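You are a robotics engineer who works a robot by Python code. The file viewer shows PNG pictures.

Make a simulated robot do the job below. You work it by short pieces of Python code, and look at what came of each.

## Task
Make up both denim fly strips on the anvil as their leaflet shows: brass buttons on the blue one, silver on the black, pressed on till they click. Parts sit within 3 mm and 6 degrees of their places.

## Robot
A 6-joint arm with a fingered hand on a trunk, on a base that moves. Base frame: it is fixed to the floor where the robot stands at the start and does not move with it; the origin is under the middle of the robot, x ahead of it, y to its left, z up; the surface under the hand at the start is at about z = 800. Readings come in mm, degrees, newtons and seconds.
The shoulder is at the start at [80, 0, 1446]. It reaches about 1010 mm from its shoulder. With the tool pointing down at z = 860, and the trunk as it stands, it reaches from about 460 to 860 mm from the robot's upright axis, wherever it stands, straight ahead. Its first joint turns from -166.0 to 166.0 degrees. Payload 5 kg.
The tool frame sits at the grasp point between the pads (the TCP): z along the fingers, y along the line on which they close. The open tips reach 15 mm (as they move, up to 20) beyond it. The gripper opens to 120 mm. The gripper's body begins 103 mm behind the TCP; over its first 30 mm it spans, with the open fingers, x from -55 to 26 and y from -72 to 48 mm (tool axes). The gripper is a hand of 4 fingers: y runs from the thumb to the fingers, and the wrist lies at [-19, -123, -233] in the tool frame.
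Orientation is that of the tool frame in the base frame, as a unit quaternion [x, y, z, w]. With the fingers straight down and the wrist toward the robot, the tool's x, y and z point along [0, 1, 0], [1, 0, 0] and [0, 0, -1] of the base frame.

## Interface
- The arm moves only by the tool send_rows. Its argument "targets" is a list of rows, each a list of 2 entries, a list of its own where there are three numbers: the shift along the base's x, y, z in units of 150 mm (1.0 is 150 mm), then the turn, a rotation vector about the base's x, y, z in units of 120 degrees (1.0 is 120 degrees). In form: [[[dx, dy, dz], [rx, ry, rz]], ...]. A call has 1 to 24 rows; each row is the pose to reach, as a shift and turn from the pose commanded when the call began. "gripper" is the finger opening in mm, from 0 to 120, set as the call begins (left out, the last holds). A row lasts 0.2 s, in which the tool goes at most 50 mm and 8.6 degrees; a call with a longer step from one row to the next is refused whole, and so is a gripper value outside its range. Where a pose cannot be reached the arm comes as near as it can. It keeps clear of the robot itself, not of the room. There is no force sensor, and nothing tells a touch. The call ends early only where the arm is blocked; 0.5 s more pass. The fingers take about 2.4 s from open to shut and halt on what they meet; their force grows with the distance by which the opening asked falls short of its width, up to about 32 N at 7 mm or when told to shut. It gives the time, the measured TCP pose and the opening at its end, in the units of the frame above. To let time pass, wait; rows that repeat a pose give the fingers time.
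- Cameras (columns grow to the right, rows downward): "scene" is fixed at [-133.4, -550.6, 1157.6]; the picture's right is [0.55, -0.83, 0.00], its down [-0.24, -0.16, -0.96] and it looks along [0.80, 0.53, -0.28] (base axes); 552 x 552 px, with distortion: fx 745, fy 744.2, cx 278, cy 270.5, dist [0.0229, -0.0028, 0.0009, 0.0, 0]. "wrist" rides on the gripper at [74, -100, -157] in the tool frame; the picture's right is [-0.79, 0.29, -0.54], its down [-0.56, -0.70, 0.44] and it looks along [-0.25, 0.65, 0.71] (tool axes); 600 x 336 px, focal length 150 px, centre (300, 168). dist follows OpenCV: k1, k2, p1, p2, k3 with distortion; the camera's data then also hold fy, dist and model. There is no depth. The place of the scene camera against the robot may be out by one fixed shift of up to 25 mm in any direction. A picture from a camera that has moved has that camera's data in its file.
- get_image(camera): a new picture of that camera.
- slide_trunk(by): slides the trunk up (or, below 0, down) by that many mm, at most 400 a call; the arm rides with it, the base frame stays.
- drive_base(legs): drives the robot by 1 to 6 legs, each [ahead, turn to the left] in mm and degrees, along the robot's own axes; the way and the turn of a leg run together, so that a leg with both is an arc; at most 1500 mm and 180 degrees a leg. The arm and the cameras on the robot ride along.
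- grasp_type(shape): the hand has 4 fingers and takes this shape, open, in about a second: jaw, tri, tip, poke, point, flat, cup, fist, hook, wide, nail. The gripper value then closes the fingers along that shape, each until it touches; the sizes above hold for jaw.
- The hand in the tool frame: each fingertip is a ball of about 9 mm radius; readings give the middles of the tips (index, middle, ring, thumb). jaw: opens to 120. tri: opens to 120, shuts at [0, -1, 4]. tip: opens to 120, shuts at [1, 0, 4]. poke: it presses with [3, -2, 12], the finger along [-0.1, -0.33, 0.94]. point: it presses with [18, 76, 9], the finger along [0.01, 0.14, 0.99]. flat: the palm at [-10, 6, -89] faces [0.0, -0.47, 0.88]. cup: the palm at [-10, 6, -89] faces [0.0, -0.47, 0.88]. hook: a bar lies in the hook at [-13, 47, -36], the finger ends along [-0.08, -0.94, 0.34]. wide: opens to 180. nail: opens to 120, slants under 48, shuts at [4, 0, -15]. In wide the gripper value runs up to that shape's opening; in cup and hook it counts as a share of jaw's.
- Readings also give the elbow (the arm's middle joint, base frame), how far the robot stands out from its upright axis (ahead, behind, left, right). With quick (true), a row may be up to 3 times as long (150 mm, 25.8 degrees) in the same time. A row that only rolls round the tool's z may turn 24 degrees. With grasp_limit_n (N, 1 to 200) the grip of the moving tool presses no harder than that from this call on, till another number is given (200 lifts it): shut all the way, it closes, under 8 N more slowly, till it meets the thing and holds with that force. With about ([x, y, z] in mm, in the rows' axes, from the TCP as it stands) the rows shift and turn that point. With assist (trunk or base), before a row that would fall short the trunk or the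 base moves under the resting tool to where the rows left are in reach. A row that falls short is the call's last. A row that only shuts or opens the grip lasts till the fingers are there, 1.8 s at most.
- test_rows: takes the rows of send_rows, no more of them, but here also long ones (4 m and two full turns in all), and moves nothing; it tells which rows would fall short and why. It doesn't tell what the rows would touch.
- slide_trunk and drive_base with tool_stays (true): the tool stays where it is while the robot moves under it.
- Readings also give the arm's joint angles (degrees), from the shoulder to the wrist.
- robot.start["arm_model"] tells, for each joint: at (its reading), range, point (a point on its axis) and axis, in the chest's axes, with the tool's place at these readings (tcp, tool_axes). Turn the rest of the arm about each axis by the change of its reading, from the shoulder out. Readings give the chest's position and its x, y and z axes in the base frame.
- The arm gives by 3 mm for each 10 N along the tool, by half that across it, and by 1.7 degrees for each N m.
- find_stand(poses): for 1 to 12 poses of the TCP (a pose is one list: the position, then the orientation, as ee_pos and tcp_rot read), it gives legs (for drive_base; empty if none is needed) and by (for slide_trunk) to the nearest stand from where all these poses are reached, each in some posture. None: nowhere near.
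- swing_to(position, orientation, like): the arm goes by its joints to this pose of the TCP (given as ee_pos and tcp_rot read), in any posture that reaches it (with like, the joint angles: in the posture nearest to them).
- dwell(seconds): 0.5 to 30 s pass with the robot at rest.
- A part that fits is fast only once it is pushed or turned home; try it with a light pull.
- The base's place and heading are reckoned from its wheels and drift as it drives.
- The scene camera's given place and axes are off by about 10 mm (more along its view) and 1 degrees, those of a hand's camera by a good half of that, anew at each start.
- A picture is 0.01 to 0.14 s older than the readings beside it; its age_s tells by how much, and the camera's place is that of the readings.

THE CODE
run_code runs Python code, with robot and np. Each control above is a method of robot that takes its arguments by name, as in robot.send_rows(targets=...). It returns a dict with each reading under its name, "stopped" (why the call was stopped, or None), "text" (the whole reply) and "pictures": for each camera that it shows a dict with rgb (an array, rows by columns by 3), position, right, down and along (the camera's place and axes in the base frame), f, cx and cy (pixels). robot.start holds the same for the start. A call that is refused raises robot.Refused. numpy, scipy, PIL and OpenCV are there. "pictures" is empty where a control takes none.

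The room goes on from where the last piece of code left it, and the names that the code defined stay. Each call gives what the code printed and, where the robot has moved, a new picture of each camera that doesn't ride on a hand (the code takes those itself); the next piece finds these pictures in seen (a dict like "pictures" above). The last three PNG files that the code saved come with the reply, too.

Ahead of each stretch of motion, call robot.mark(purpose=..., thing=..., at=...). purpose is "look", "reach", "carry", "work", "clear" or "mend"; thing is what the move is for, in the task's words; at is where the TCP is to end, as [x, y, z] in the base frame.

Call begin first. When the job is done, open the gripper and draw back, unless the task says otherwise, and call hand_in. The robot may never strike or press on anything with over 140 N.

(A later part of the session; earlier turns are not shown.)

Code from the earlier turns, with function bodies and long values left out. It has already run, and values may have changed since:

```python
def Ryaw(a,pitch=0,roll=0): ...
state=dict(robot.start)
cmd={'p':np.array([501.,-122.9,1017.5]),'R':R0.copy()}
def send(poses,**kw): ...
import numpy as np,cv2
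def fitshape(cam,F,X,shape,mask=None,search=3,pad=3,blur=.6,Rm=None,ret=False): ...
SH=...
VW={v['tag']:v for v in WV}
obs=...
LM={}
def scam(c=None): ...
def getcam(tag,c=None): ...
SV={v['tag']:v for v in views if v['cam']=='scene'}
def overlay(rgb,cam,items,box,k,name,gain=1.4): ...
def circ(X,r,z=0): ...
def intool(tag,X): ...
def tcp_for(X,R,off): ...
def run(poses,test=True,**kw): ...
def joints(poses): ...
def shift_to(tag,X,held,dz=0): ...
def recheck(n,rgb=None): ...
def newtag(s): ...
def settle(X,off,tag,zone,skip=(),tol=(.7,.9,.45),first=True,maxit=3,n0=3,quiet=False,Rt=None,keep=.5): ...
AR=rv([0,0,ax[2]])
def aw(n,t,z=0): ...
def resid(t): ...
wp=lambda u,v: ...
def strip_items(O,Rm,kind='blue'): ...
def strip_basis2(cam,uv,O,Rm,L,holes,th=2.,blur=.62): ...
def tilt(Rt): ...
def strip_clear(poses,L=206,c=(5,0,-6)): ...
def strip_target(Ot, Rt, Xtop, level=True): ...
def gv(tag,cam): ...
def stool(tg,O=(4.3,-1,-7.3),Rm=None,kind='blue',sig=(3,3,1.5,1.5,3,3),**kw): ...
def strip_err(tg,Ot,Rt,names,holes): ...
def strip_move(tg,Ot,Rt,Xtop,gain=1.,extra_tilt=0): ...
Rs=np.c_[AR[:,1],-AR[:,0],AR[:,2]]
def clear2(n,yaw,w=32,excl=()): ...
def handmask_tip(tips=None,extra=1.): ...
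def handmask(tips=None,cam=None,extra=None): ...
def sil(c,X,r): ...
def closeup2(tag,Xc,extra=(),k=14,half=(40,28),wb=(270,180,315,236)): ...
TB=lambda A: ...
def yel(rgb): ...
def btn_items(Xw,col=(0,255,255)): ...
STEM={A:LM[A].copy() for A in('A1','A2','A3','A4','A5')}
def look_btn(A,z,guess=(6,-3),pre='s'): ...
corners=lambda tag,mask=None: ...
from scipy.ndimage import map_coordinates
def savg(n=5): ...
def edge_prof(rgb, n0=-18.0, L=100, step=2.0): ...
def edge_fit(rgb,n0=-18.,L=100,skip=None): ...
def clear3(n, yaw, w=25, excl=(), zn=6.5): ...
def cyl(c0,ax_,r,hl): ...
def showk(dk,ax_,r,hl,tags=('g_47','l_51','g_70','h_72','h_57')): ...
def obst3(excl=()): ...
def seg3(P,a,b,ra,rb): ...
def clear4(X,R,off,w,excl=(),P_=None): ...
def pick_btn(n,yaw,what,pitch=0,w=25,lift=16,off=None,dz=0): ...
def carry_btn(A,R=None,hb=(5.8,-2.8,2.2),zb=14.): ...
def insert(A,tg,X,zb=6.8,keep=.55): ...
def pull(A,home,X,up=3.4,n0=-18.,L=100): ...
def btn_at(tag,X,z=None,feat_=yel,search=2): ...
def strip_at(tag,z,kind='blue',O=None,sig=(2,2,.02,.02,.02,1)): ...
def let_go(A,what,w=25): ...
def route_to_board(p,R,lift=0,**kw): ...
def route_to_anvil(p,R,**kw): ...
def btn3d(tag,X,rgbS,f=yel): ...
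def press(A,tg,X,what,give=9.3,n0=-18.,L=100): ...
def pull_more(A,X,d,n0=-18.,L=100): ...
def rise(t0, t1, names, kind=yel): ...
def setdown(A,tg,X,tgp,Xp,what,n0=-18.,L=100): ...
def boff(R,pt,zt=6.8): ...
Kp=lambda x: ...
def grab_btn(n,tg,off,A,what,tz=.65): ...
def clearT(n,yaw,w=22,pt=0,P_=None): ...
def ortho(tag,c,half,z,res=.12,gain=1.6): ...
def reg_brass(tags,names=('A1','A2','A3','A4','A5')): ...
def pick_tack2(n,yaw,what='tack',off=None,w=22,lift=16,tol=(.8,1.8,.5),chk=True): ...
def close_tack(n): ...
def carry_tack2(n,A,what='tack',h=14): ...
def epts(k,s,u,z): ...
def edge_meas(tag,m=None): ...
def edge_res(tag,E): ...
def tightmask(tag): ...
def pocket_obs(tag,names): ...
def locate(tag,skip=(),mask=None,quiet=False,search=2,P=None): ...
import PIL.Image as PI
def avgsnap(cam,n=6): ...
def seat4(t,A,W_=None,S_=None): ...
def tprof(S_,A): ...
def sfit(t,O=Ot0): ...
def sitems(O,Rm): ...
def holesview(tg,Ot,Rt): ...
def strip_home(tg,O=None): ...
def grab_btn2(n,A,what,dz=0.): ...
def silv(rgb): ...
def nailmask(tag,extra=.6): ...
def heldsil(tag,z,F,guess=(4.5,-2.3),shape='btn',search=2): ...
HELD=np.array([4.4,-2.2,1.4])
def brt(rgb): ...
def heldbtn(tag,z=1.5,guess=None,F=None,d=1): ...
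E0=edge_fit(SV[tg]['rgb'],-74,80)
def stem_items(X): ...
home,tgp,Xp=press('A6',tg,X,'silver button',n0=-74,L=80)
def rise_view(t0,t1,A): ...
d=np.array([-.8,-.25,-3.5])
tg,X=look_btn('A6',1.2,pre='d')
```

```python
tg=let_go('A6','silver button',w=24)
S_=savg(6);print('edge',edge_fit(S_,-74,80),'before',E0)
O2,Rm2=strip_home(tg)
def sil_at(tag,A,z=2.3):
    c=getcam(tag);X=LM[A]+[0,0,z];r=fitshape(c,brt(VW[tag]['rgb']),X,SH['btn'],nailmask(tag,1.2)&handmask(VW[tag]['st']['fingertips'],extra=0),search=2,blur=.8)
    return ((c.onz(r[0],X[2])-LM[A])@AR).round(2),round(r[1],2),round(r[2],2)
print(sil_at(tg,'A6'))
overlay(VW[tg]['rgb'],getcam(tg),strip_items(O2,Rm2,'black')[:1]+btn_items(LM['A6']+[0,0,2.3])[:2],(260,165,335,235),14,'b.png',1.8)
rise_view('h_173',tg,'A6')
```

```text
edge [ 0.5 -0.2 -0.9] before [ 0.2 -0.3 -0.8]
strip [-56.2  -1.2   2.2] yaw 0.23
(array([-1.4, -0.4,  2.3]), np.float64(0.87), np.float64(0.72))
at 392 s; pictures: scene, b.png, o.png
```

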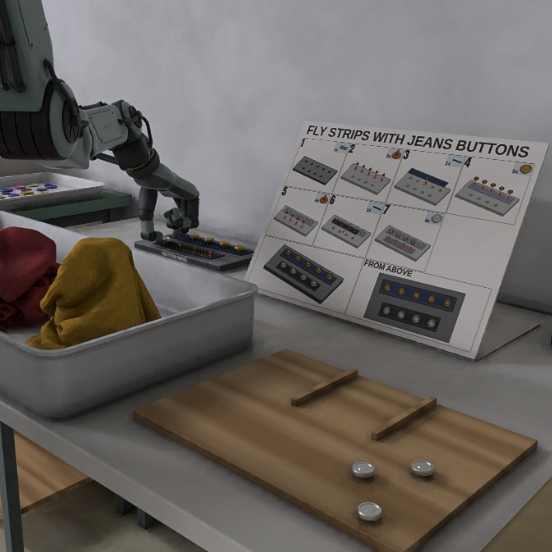

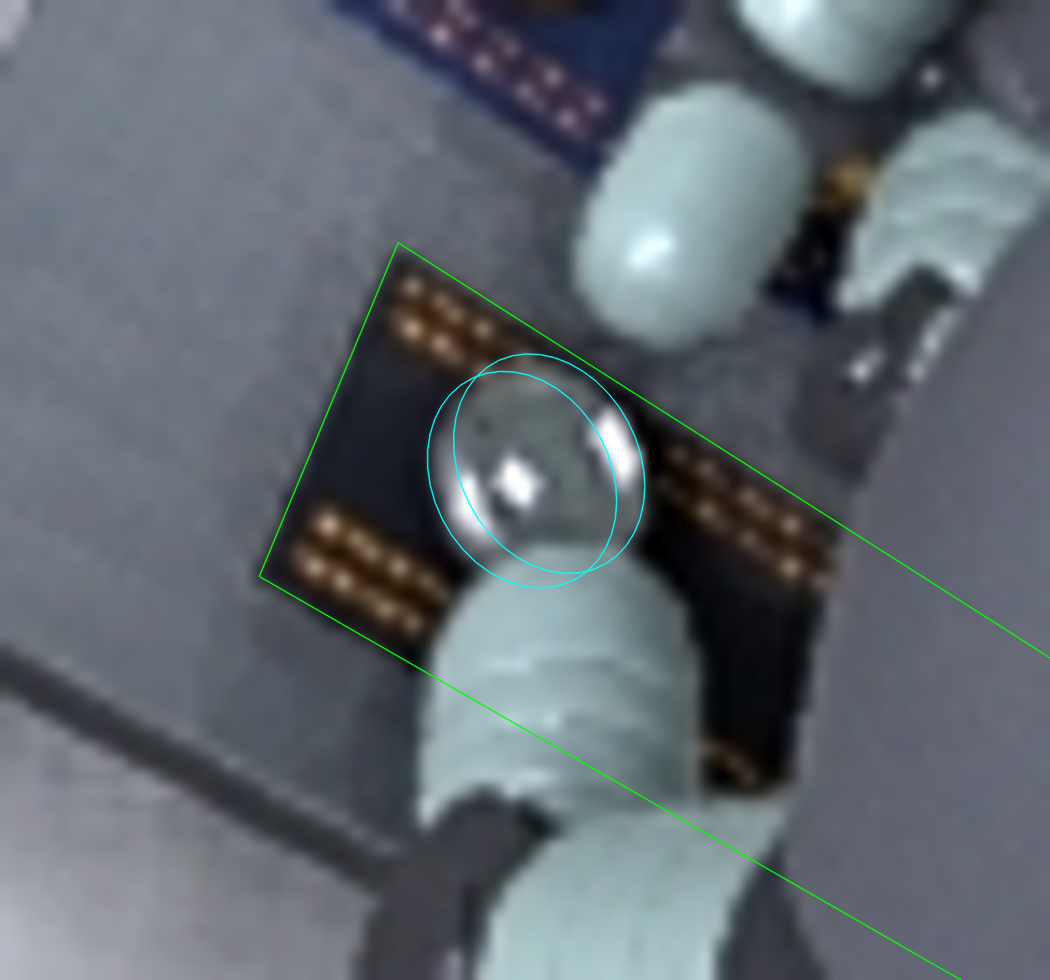

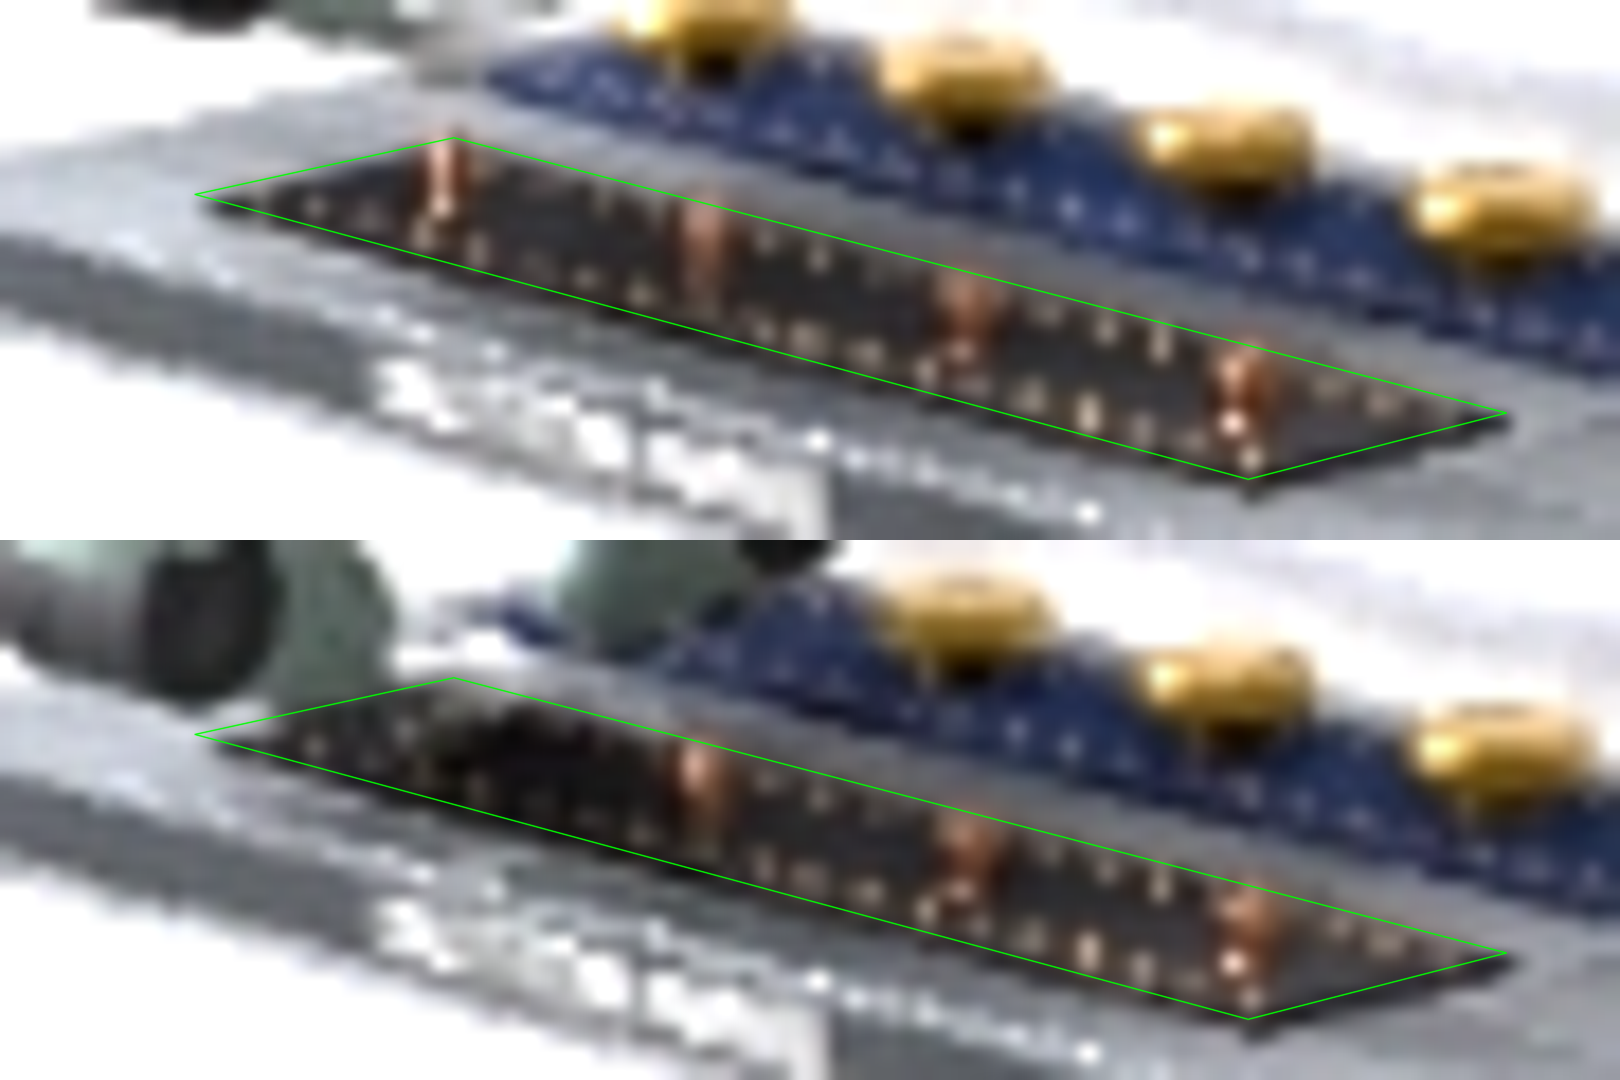

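```python
def sil_own(tg,n):
    c=getcam(tg);r=fitshape(c,silv(VW[tg]['rgb']),LM[n],SH['btn'],nailmask(tg,1.2)&handmask(VW[tg]['st']['fingertips'],extra=0),search=2.5,blur=.8)
    Y=c.onz(r[0],LM[n][2]);print('  own fit',(Y-LM[n]).round(2).tolist(),round(r[1],2),round(r[2],2));return Y
def pick_sil(n,yaw=-7.8,what='silver button',w=24):
    assert recheck(n) is not None
    R=Ryaw(yaw);off=np.array([4.1,-1.5,.8]);t=tcp_for(LM[n],R,off)
    ps_=route_to_board(t+[0,0,13.5],R,16);J=joints(ps_);print(len(ps_),'rows; joint 2 min',J[:,4].min().round(1));assert J[:,4].min()>-15.5
    robot.mark(purpose='reach',thing=what,at=t.tolist())
    run(ps_,gripper=w,grasp_limit_n=200);tg=newtag(n+'h');locate(tg,skip=[n]);print(list(obs.get(tg,{})),state['ee_pos'])
    Y=sil_own(tg,n);assert np.linalg.norm(Y-LM[n])<3.5;print('in tool',intool(tg,Y))
    tg=settle(Y,off,tg,'board',tol=(9,9,9),skip=[n],maxit=1,keep=.6)
    Y=sil_own(tg,n);print('in tool',intool(tg,Y).round(2),list(obs.get(tg,{})),state['ee_pos'])
    closeup2(tg,Y,[(circ(Y+[0,0,9],10),(0,255,255))],wb=(265,170,320,0));return tg,Y,off
tg,Y,off=pick_sil('V2')
```

```text
V2 scene offset px [0.0, -0.09]
24 rows; joint 2 min -13.3
V2h_182 n 2 rms 0.04 p [ 435.26 -328.04  825.27] err [-0.24  0.2   0.76] w 23.9 tips [4.6, 21.6, -14.0] [2.4, -22.3, -16.1]
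['V4', 'V1'] [435.0, -327.1, 824.2]
  own fit [0.06, -0.07, 0.0] 0.98 0.64
in tool [ 3.8 -1.2 15.1]
s_183 n 2 rms 0.05 p [ 435.13 -328.39  811.19] err [-0.86  0.24  0.75] w 23.9 tips [4.6, 21.6, -14.0] [2.4, -22.3, -16.1]
   off by [0.14, 0.42, 0.17]
  own fit [-0.14, 0.15, 0.0] 0.97 0.76
in tool [ 4.4 -1.3  1. ] ['V4', 'V1'] [435.5, -328.6, 811.1]
at 398 s; pictures: scene, c_s_183.png
```

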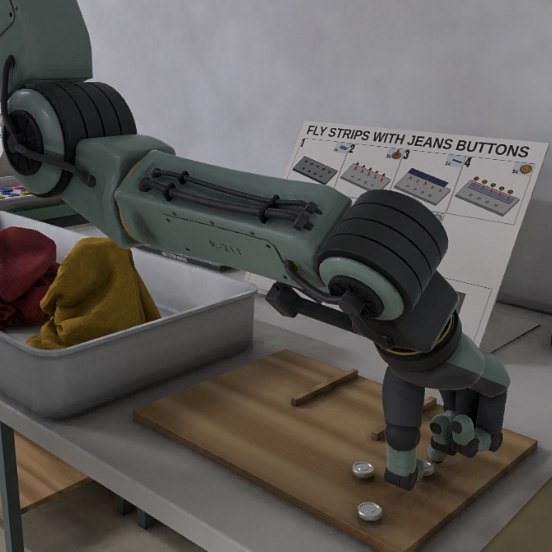

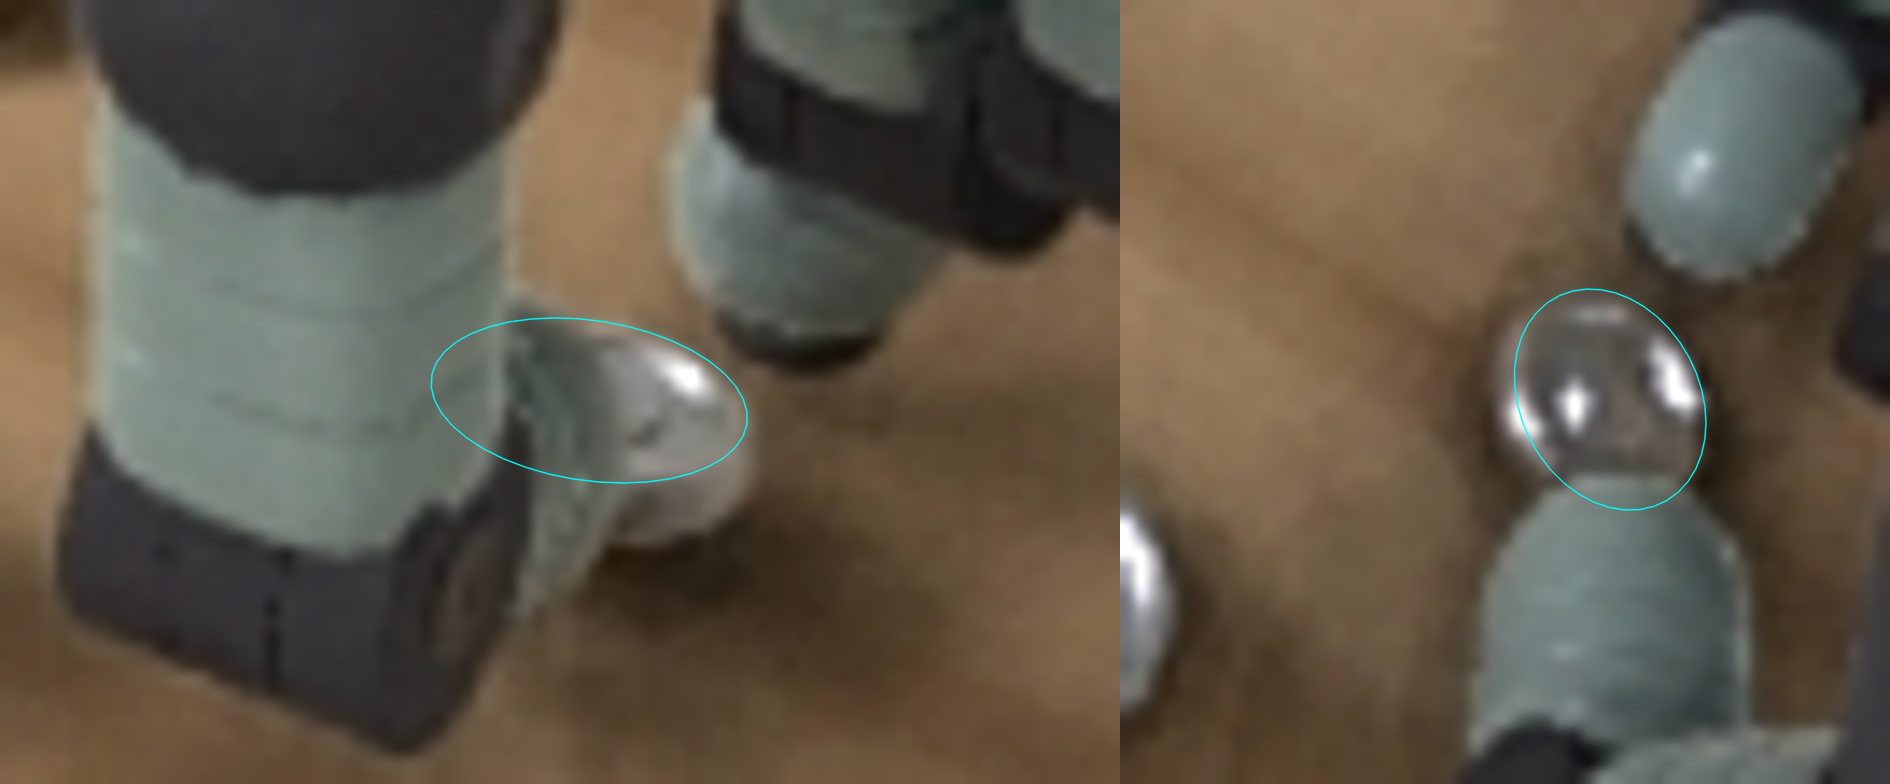

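```python
HB,tg=grab_btn2('V2','A7','silver button',dz=0)
print(heldsil(tg,1.3,silv(VW[tg]['rgb'])))
# stems, as the scene camera sees them now that the hand is away
S_=savg(10)
def stem_u(S_,A):
    X=LM[A];f=S_[...,0]-S_[...,2];out=[]
    for z in(4,6,7.5):
        u,v=scam().proj(X+[0,0,z]);du=np.arange(-3,3.01,.1);g=map_coordinates(f,[v+0*du,u+du],order=3);g=np.clip(g-np.minimum(g[0],g[-1])-3,0,None);out.append(round(float(g@du/g.sum()),2))
    return out
for A in('A7','A8','A9'): print(A,stem_u(S_,A),'earlier',stem_u(SV['h_173']['rgb'].astype(float),A))
print('A6 earlier',stem_u(SV['h_173']['rgb'].astype(float),'A6'))
```

```text
g_184 n 2 rms 0.07 p [ 435.15 -328.39  811.58] err [-0.83  0.25  1.15] w 11.7 tips [5.1, 13.2, -14.3] [2.1, -19.6, -16.6]
button in tool [4.3, -1.17, 1.37] [435.5, -328.6, 811.3]
l_185 n 2 rms 0.05 p [ 435.94 -328.54  830.89] err [-0.04  0.09 -0.54] w 11.6 tips [5.1, 13.2, -14.3] [2.1, -19.6, -16.6]
(array([ 5.5, -3.5,  1.3]), 0.98, 0.56)
A7 [0.24, 0.31, 0.28] earlier [0.5, 0.46, 0.3]
A8 [0.26, 0.27, 0.12] earlier [0.15, 0.12, -0.05]
A9 [0.25, 0.2, -0.0] earlier [0.03, -0.02, -0.13]
A6 earlier [0.54, 0.6, 0.57]
at 401 s; pictures: scene, c_g_184.png, c_l_185.png
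```

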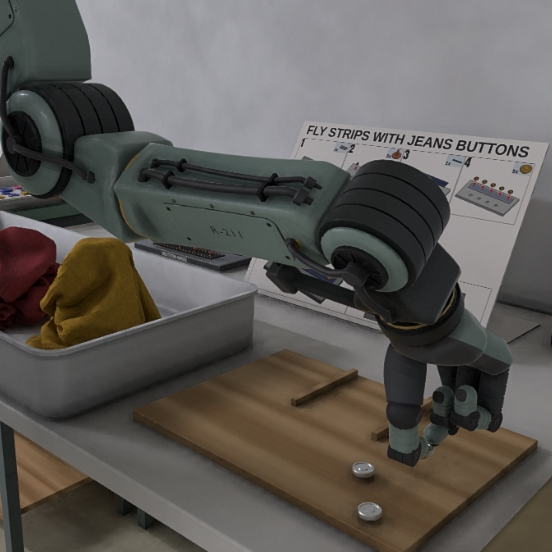

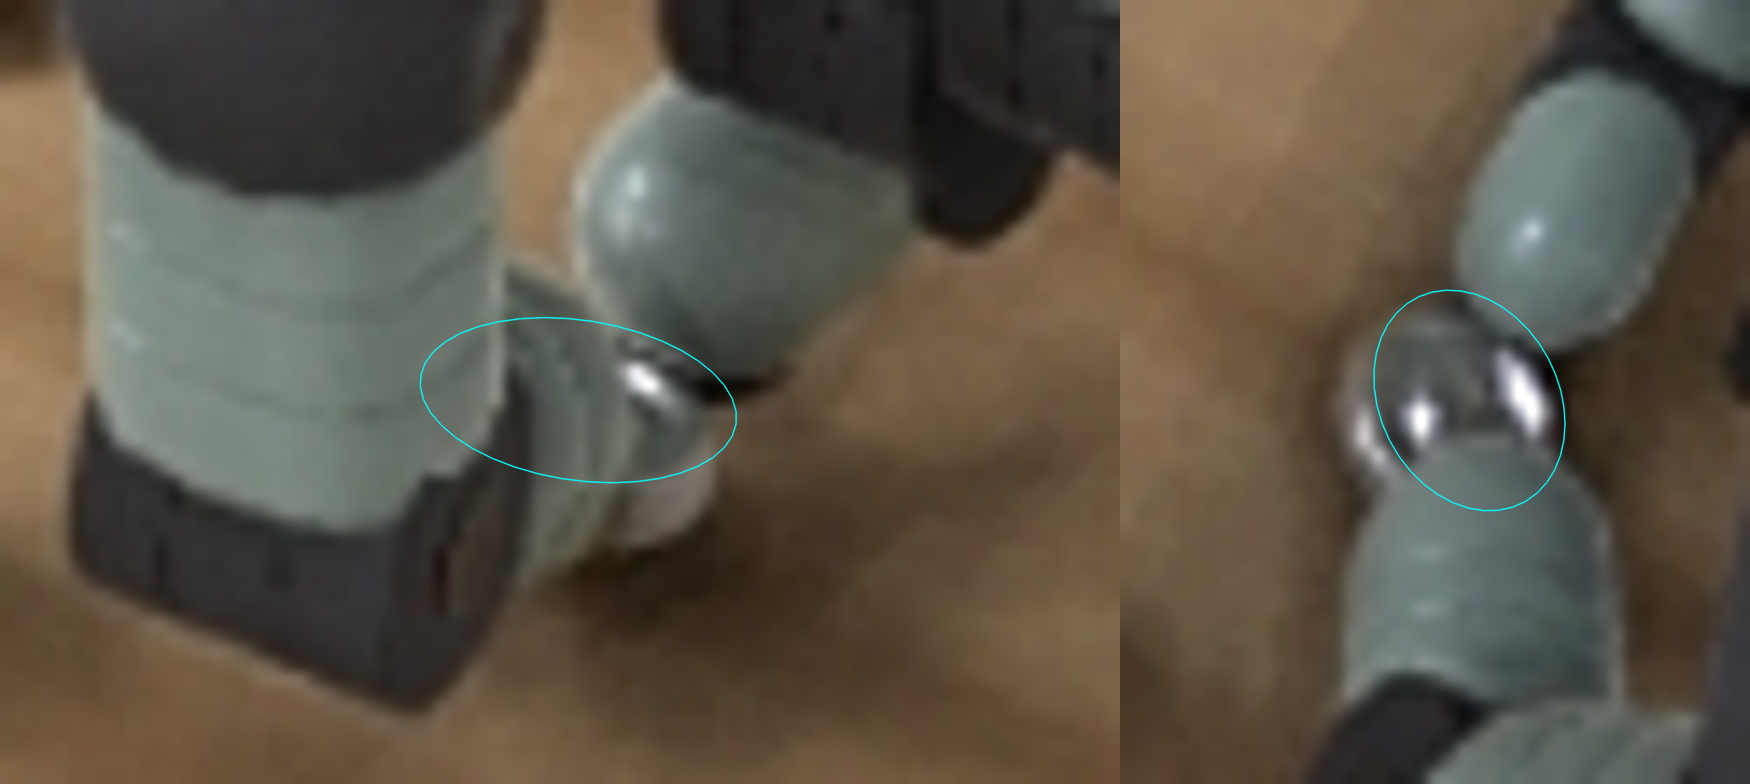

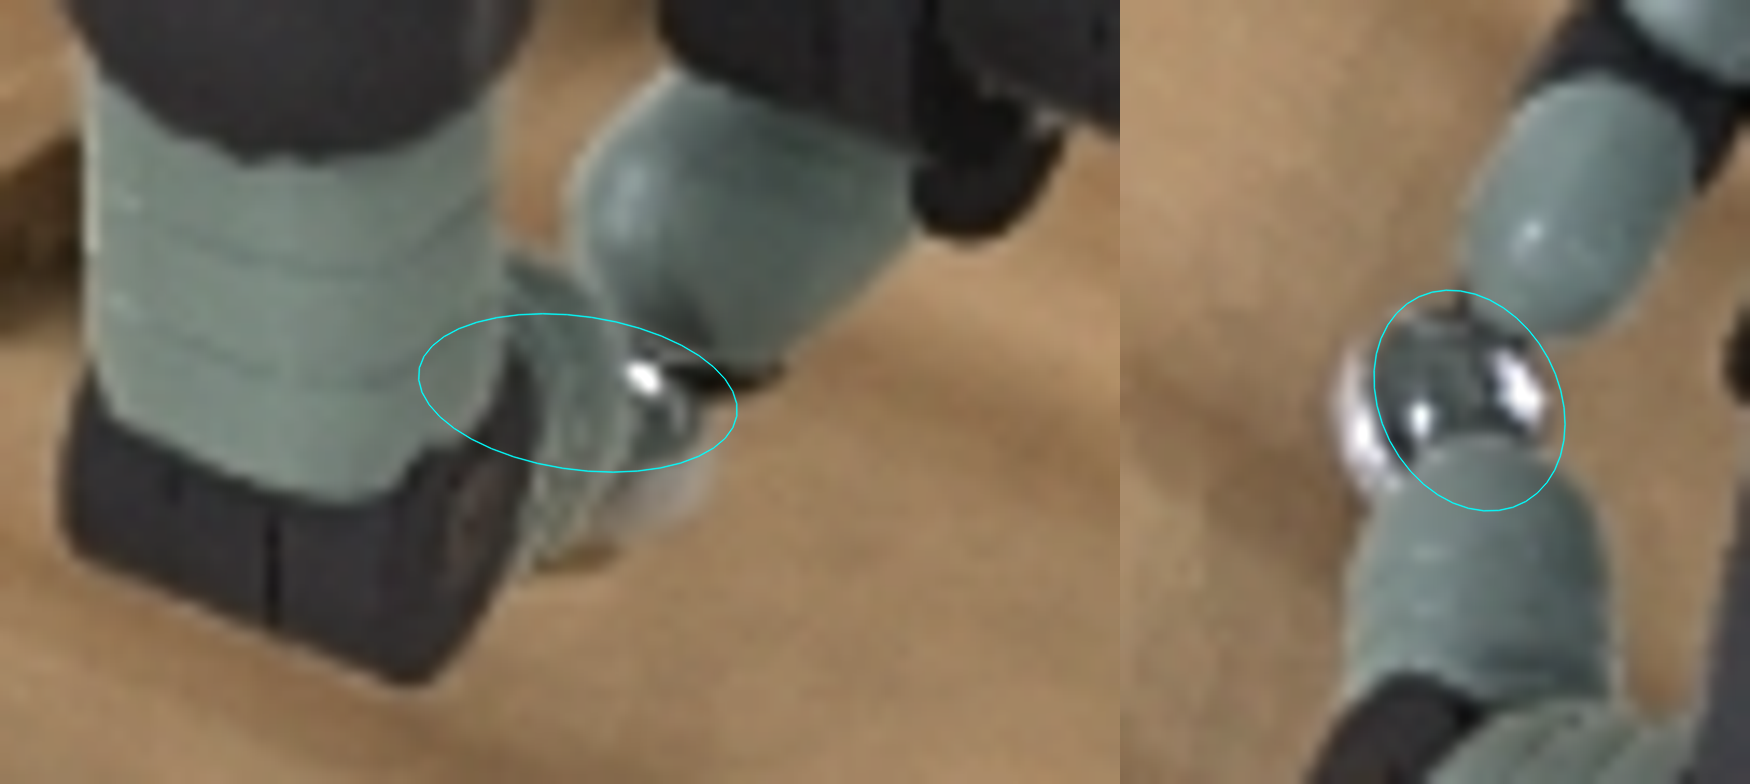

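```python
ks=list(VW)
for i,t in enumerate(ks[:-1]):
    v,w=VW[t],VW[ks[i+1]]
    if 'err' in v and 'err' in w and v['st']['ee_pos'][0]>850 and t[0] in 'hs' and ks[i+1][0]=='s' and 'cmd' in v:
        print(t,ks[i+1],'cmd',(w['cmd'][0]-v['cmd'][0]).round(1),'err',v['err'].round(1),w['err'].round(1),'y',round(v['cmd'][0][1]))
```

```text
h_4 s_5 cmd [ -1.5  -0.7 -20.4] err [2.5 0.9 0.8] [2.9 1.1 0.4] y 299
s_5 s_6 cmd [-1.3 -0.2 -0.1] err [2.9 1.1 0.4] [1.8 0.8 0.6] y 298
s_6 s_7 cmd [ 0.7  0.2 -0.2] err [1.8 0.8 0.6] [1.  0.7 0.9] y 298
s_7 s_8 cmd [0.8 0.  0. ] err [1.  0.7 0.9] [0.5 0.7 0.9] y 298
h_16 s_17 cmd [  0.1  -1.6 -19.5] err [ 1.  -0.2  0.7] [1.8 0.6 0.4] y 340
s_17 s_18 cmd [-0.5 -0.4  0.1] err [1.8 0.6 0.4] [1.1 1.2 0.2] y 338
s_18 s_19 cmd [ 0.4 -0.5  0.2] err [1.1 1.2 0.2] [1.1 1.1 1. ] y 338
h_25 s_26 cmd [ -1.4  -1.7 -18.7] err [ 1.4 -0.9 -0.7] [ 0.4  0.5 -0. ] y 382
s_26 s_27 cmd [ 0.5 -0.3 -0. ] err [ 0.4  0.5 -0. ] [-0.1  0.8 -0.1] y 380
s_27 s_28 cmd [ 0.7 -0.4  0. ] err [-0.1  0.8 -0.1] [-0.3  0.4  0.7] y 380
h_37 s_38 cmd [ -1.3   0.5 -19.7] err [-0.   0.6  1.1] [0.2 0.3 0. ] y 423
s_38 s_39 cmd [-0.   0.8  0.6] err [0.2 0.3 0. ] [ 0.4 -1.3 -0.5] y 424
s_39 s_40 cmd [-0.   1.4  0.6] err [ 0.4 -1.3 -0.5] [ 1.2 -0.6  0.1] y 425
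s_40 s_41 cmd [-0.3 -0.8 -0.3] err [ 1.2 -0.6  0.1] [ 1.4 -0.9 -0.1] y 426
h_57 s_58 cmd [ 0.9  1.6 -8. ] err [ 0.4 -0.8  1.6] [-0.8 -0.1  0.6] y 340
s_58 s_59 cmd [ 0.5 -0.7 -9.6] err [-0.8 -0.1  0.6] [0.  1.4 1.7] y 342
s_59 s_60 cmd [-0.3 -1.4 -1.2] err [0.  1.4 1.7] [0.  1.4 2.8] y 341
h_72 s_73 cmd [ 3.1 -0.8 -3.9] err [-0.9 -0.5  2.1] [0.7 0.2 2. ] y 424
s_74 s_75 cmd [ 0.6 -0.1 -6. ] err [-0.6  0.8  1.2] [-0.1  0.2  3.3] y 423
s_75 s_76 cmd [ 0.  0. -5.] err [-0.1  0.2  3.3] [ 0.2 -0.4  6.6] y 422
s_76 s_77 cmd [ 0.  0. -4.] err [ 0.2 -0.4  6.6] [ 0.4 -0.8  9.8] y 422
s_77 s_78 cmd [ 0.   0.  12.7] err [ 0.4 -0.8  9.8] [-0.8  0.5 -0.6] y 422
h_86 s_87 cmd [ 0.7  0.7 -7.1] err [-0.9  1.2  1.2] [-0.4  0.5  1.1] y 381
h_97 s_98 cmd [-1.7 -0.4 -7.7] err [0.7 1.4 2.5] [-0.1  0.4  0.9] y 340
h_112 s_113 cmd [ 0.4  0.2 -5.8] err [-0.7  0.7  0. ] [-0.6  1.   0.7] y 299
h_122 s_123 cmd [-0.4  1.6 -7. ] err [-0.5 -0.1  1. ] [-0.1 -1.1  0.6] y 256
h_133 s_134 cmd [ -0.7   1.5 -12.2] err [-1.6 -0.4 -0.1] [-0.8 -0.3  0.9] y 409
h_139 s_140 cmd [ -0.9   0.4 -12.5] err [ 0.4  0.5 -0.1] [-0.2  0.7 -0.5] y 368
h_146 s_147 cmd [ -0.3   0.9 -13.5] err [-0.7  1.3  1.8] [-0.2  0.1  1.3] y 326
s_147 s_148 cmd [-0.2  0.4  0.1] err [-0.2  0.1  1.3] [-0.4  0.6  1.7] y 327
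h_156 s_157 cmd [ -2.7   2.6 -13.1] err [0.6 0.2 0.6] [0.3 1.2 1.1] y 285
s_157 s_158 cmd [-0.1 -0.8 -0.4] err [0.3 1.2 1.1] [0.3 0.4 1. ] y 287
h_165 s_166 cmd [ 1.  -0.  -6.4] err [-0.4  1.5  1. ] [0.1 1.4 0.5] y 349
s_166 s_167 cmd [-0.1 -0.9 -4.5] err [0.1 1.4 0.5] [-0.1  1.2  0.4] y 349
h_173 s_174 cmd [-0.5 -0.1 -7.5] err [0.3 0.5 1.1] [0.3 1.3 3.2] y 411
s_174 s_175 cmd [ 0.1 -1.1 -0.2] err [0.3 1.3 3.2] [ 0.1 -0.1  2.7] y 411
s_175 s_176 cmd [-0.   0.3 -0.1] err [ 0.1 -0.1  2.7] [0.2 0.  0.9] y 409
at 401 s; pictures: none, as the robot has not moved
```

```python
HELD=np.array([5.45,-3.35,1.4])
for A,dt in(('A7',.1),('A8',.2),('A9',.3)): STEM[A]=LM[A]+AR@[0,dt,0]
EM=np.array([-.1,.45,.9])
tg,X=carry_btn('A7',hb=HELD,zb=13.)
print(resid(tg),edge_fit(SV[tg]['rgb'],-74,80))
```

```text
h_186 n 2 rms 0.06 p [909.24 369.4  828.37] err [-0.47  1.47  0.09] w 9.9 tips [5.4, 12.3, -14.6] [3.3, -18.9, -16.6]
  bright fit [5.69, -4.13, 1.4] 0.83 0.47
held [5.45, -3.35, 1.4] 0.83 0.47 vs stem [-0.32, 1.03, 12.18]
{'GA1': [-0.05, 0.0], 'GA2': [0.17, -0.01]} [ 0.2 -0.2 -0.7]
at 406 s; pictures: scene, c_h_186.png
```

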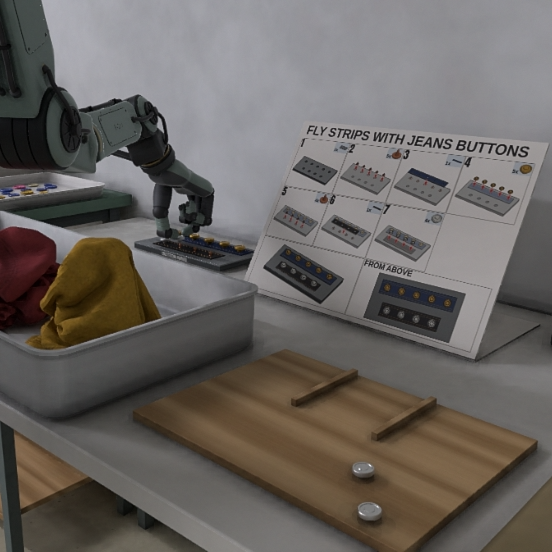

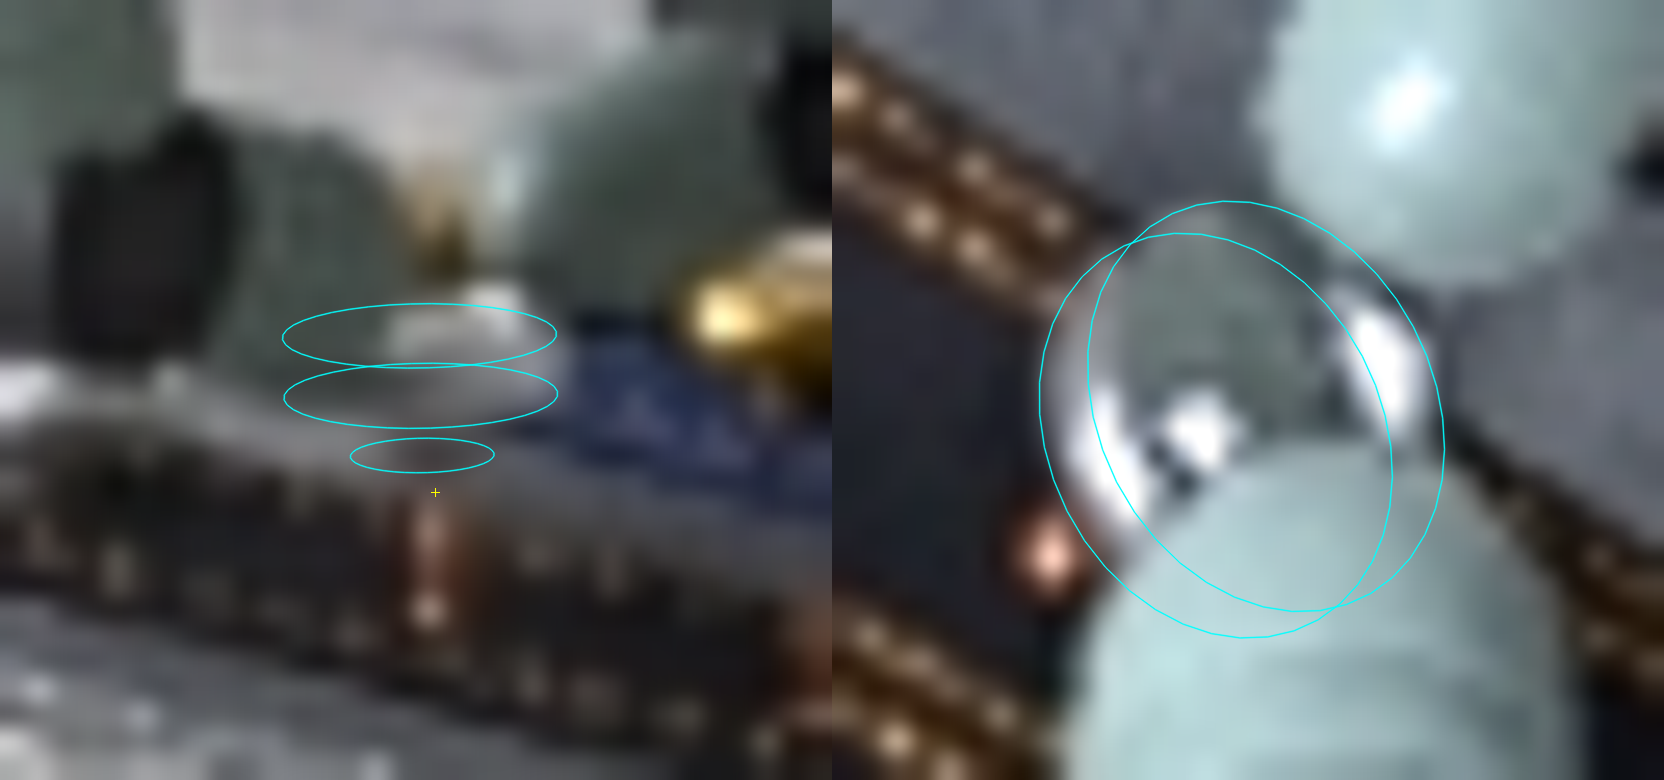

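```python
HELD=np.array([5.15,-3.1,1.4]);X=HELD.copy()
tg,X=insert('A7',tg,X,keep=.5);print(state['ee_pos'])
```

```text
step [-0.22, -0.22, -5.79]
s_187 n 2 rms 0.07 p [908.31 368.67 824.79] err [-1.18  0.96  2.3 ] w 10.6 tips [5.1, 12.0, -14.9] [3.3, -18.9, -16.6]
  bright fit [5.52, -3.96, 1.4] 0.85 0.45
held [5.15, -3.1, 1.4] 0.85 0.45 vs stem [-0.89, -0.12, 8.6]
[907.3, 368.7, 823.7]
at 407 s; pictures: scene, c_s_187.png
```

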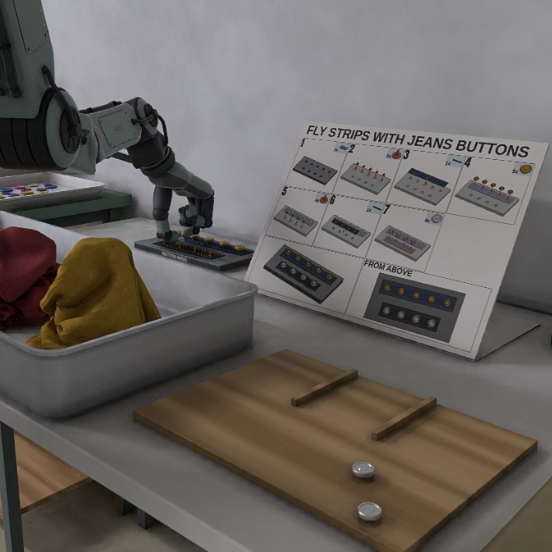

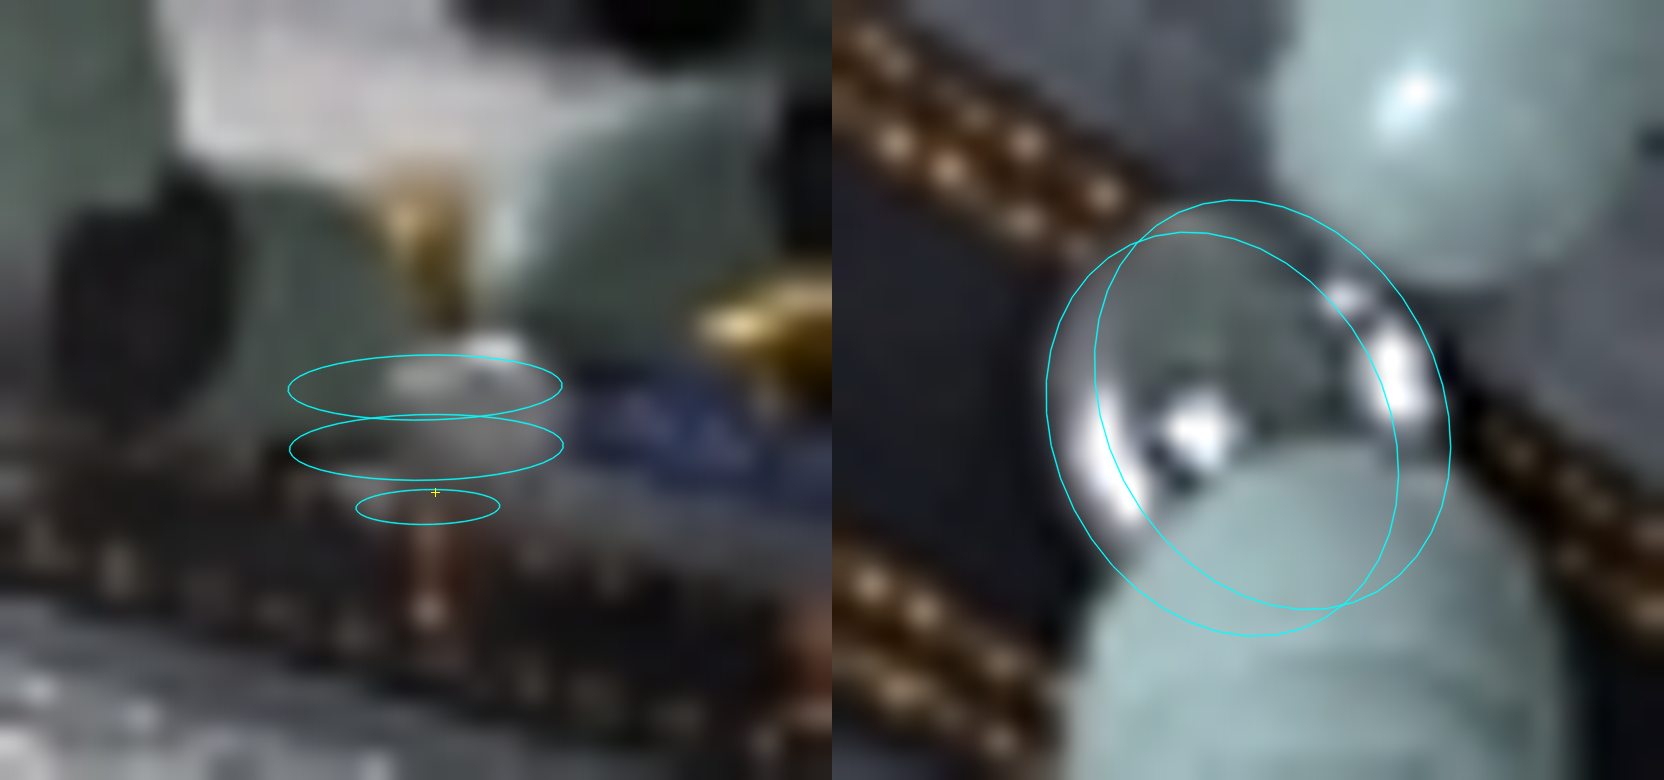

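```python
c=cmd['p'].copy();dl=AR@[.55,.1,0]
robot.mark(purpose='mend',thing='silver button',at=(c+dl).tolist())
send([(c+dl*.6+[0,0,2.8],cmd['R']),(c+dl+[0,0,2.4],cmd['R']),(c+dl+[0,0,-.5],cmd['R'])])
tg,X=look_btn('A7',X[2],guess=X[:2]);print(state['ee_pos'])
```

```text
s_188 n 2 rms 0.07 p [908.95 369.15 824.43] err [-1.1   1.41  2.43] w 11.1 tips [5.1, 12.0, -14.9] [3.3, -18.9, -16.6]
  bright fit [5.18, -3.78, 1.4] 0.87 0.45
held [5.15, -3.1, 1.4] 0.87 0.45 vs stem [-0.31, 0.44, 8.24]
[909.0, 368.7, 824.0]
at 407 s; pictures: scene, c_s_188.png
```

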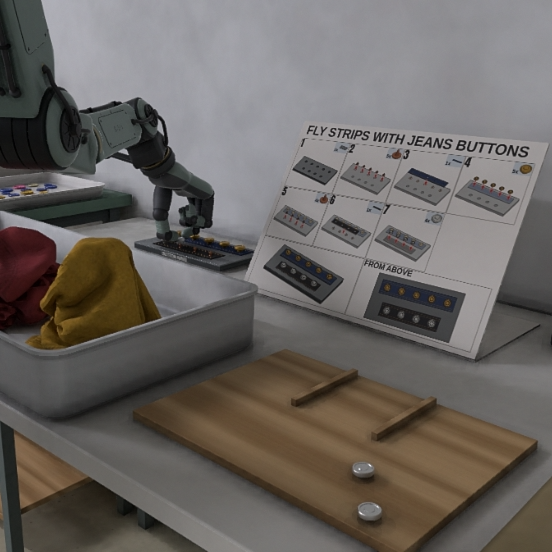

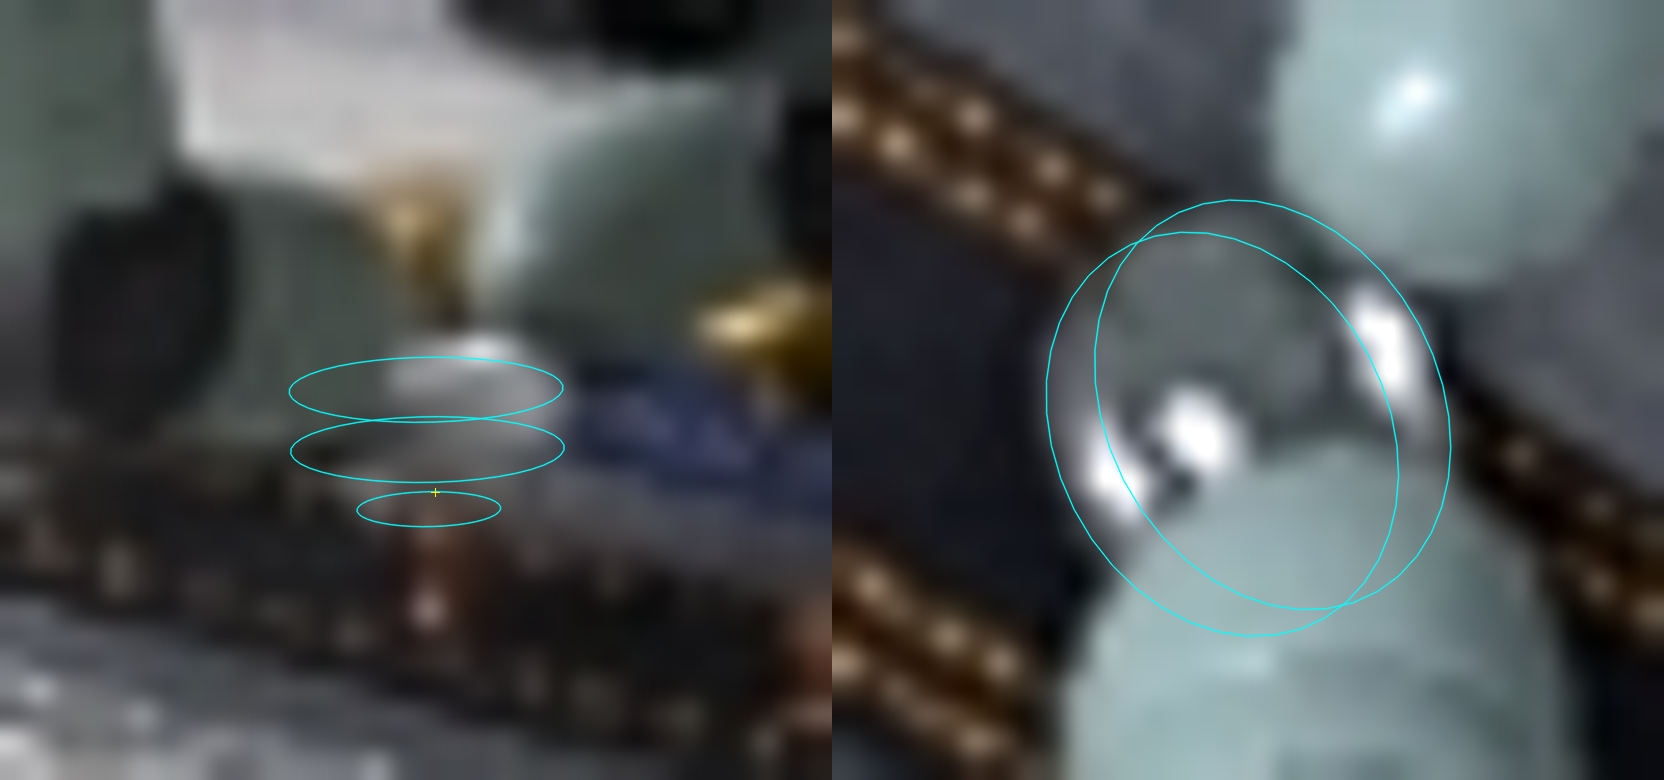

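```python
STEM['A7']=LM['A7']+AR@[-.3,-.25,0];HELD=np.array([5.2,-3.15,1.0]);X=HELD.copy()
c=cmd['p'].copy();dl=AR@[-.25,-.45,0]
robot.mark(purpose='mend',thing='silver button',at=(c+dl).tolist())
send([(c+dl*.6+[0,0,3.2],cmd['R']),(c+dl+[0,0,3.0],cmd['R']),(c+dl+[0,0,1.2],cmd['R']),(c+dl+[0,0,-.2],cmd['R'])])
tg,X=look_btn('A7',X[2],guess=X[:2]);print(state['ee_pos'])
```

```text
s_189 n 2 rms 0.06 p [908.54 367.68 821.17] err [-1.2   0.35 -0.62] w 10.1 tips [4.7, 12.7, -14.0] [3.2, -18.8, -16.9]
  bright fit [5.75, -3.52, 1.0] 0.87 0.47
held [5.2, -3.15, 1.0] 0.87 0.47 vs stem [-0.28, -0.68, 5.39]
[908.1, 367.3, 821.8]
at 409 s; pictures: scene, c_s_189.png
```

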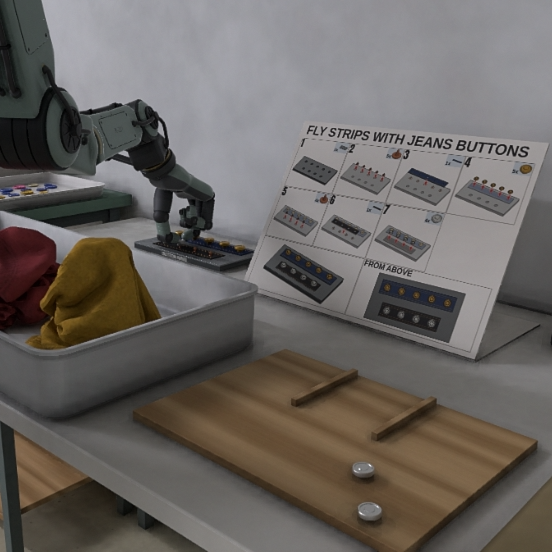

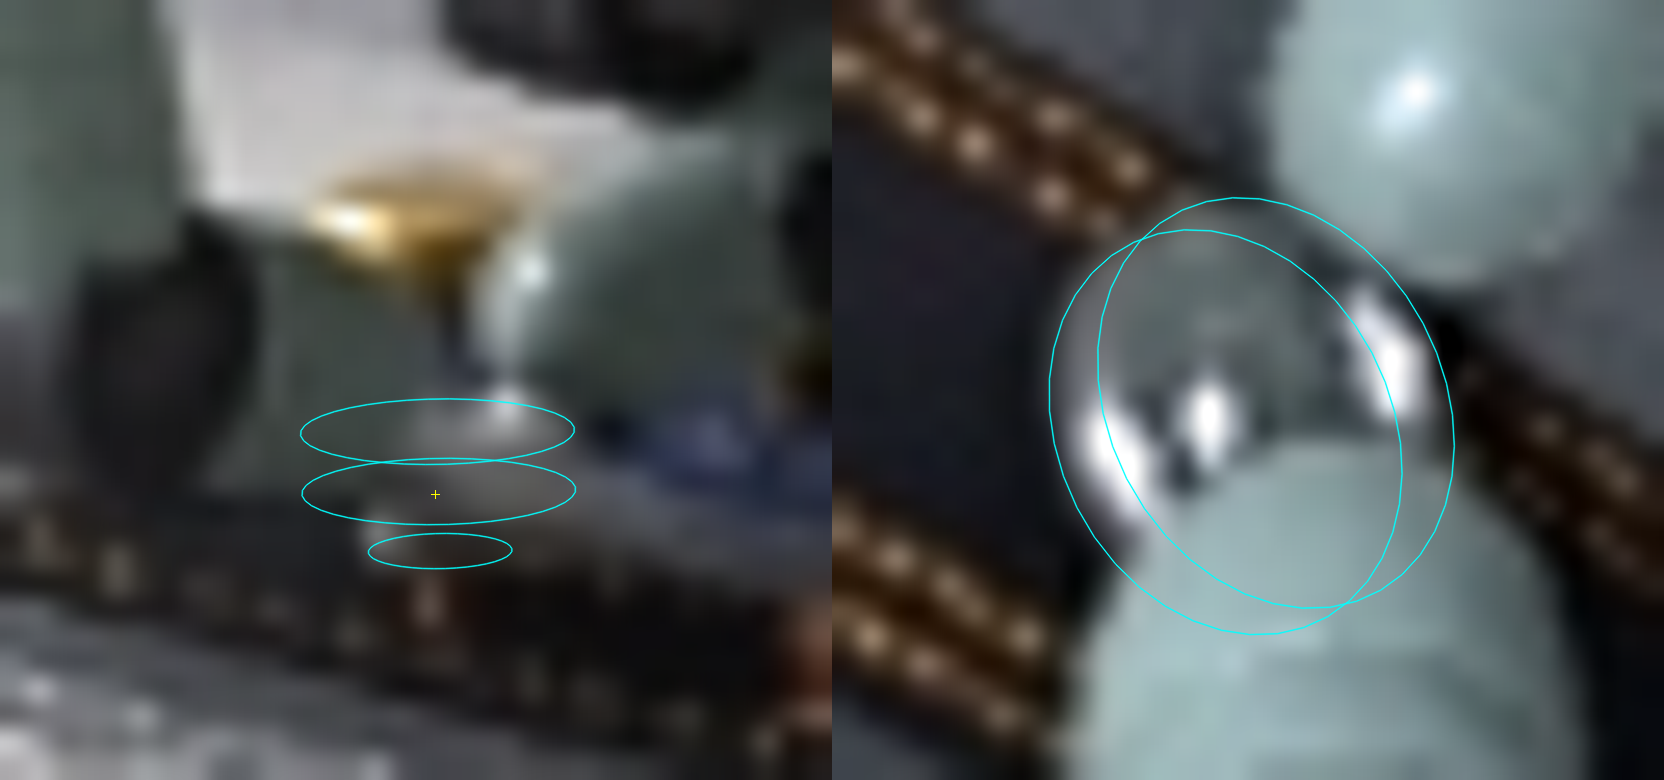

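```python
def press2(A,tg,X,what='silver button',give=9.3):
    d=shift_to(tg,STEM[A]+[0,0,2.1],X);d[:2]*=.4;d[2]+=.5*(VW[tg]['err'][2]-.6);c=cmd['p'].copy();home=c+d
    robot.mark(purpose='work',thing=what,at=home.tolist())
    ex=np.array([-.9,.35,-give-1])
    send([(c+d*[1,1,.6],cmd['R']),(home+ex*.15,cmd['R']),(home+ex*.55,cmd['R']),(home+ex*.85,cmd['R']),(home+ex,cmd['R'])],grasp_limit_n=14)
    tg2,X2=look_btn(A,.6,pre='p');print('force about %.0f N'%((VW[tg2]['err'][2]-.4)/.3),'edge',edge_fit(SV[tg2]['rgb'],-74,80),state['ee_pos'])
    return home,tg2,X2
home,tgp,Xp=press2('A7',tg,X)
```

```text
p_190 n 2 rms 0.08 p [910.01 368.33 816.95] err [1.02 0.4  9.35] w 11.4 tips [4.6, 12.3, -15.5] [3.2, -18.8, -16.9]
  bright fit [5.82, -3.33, 0.6] 0.91 0.49
held [5.2, -3.15, 0.6] 0.91 0.49 vs stem [1.09, 0.17, 1.57]
force about 30 N edge [ 0.4 -0.1 -0.6] [909.6, 368.1, 815.8]
at 410 s; pictures: scene, c_p_190.png
```

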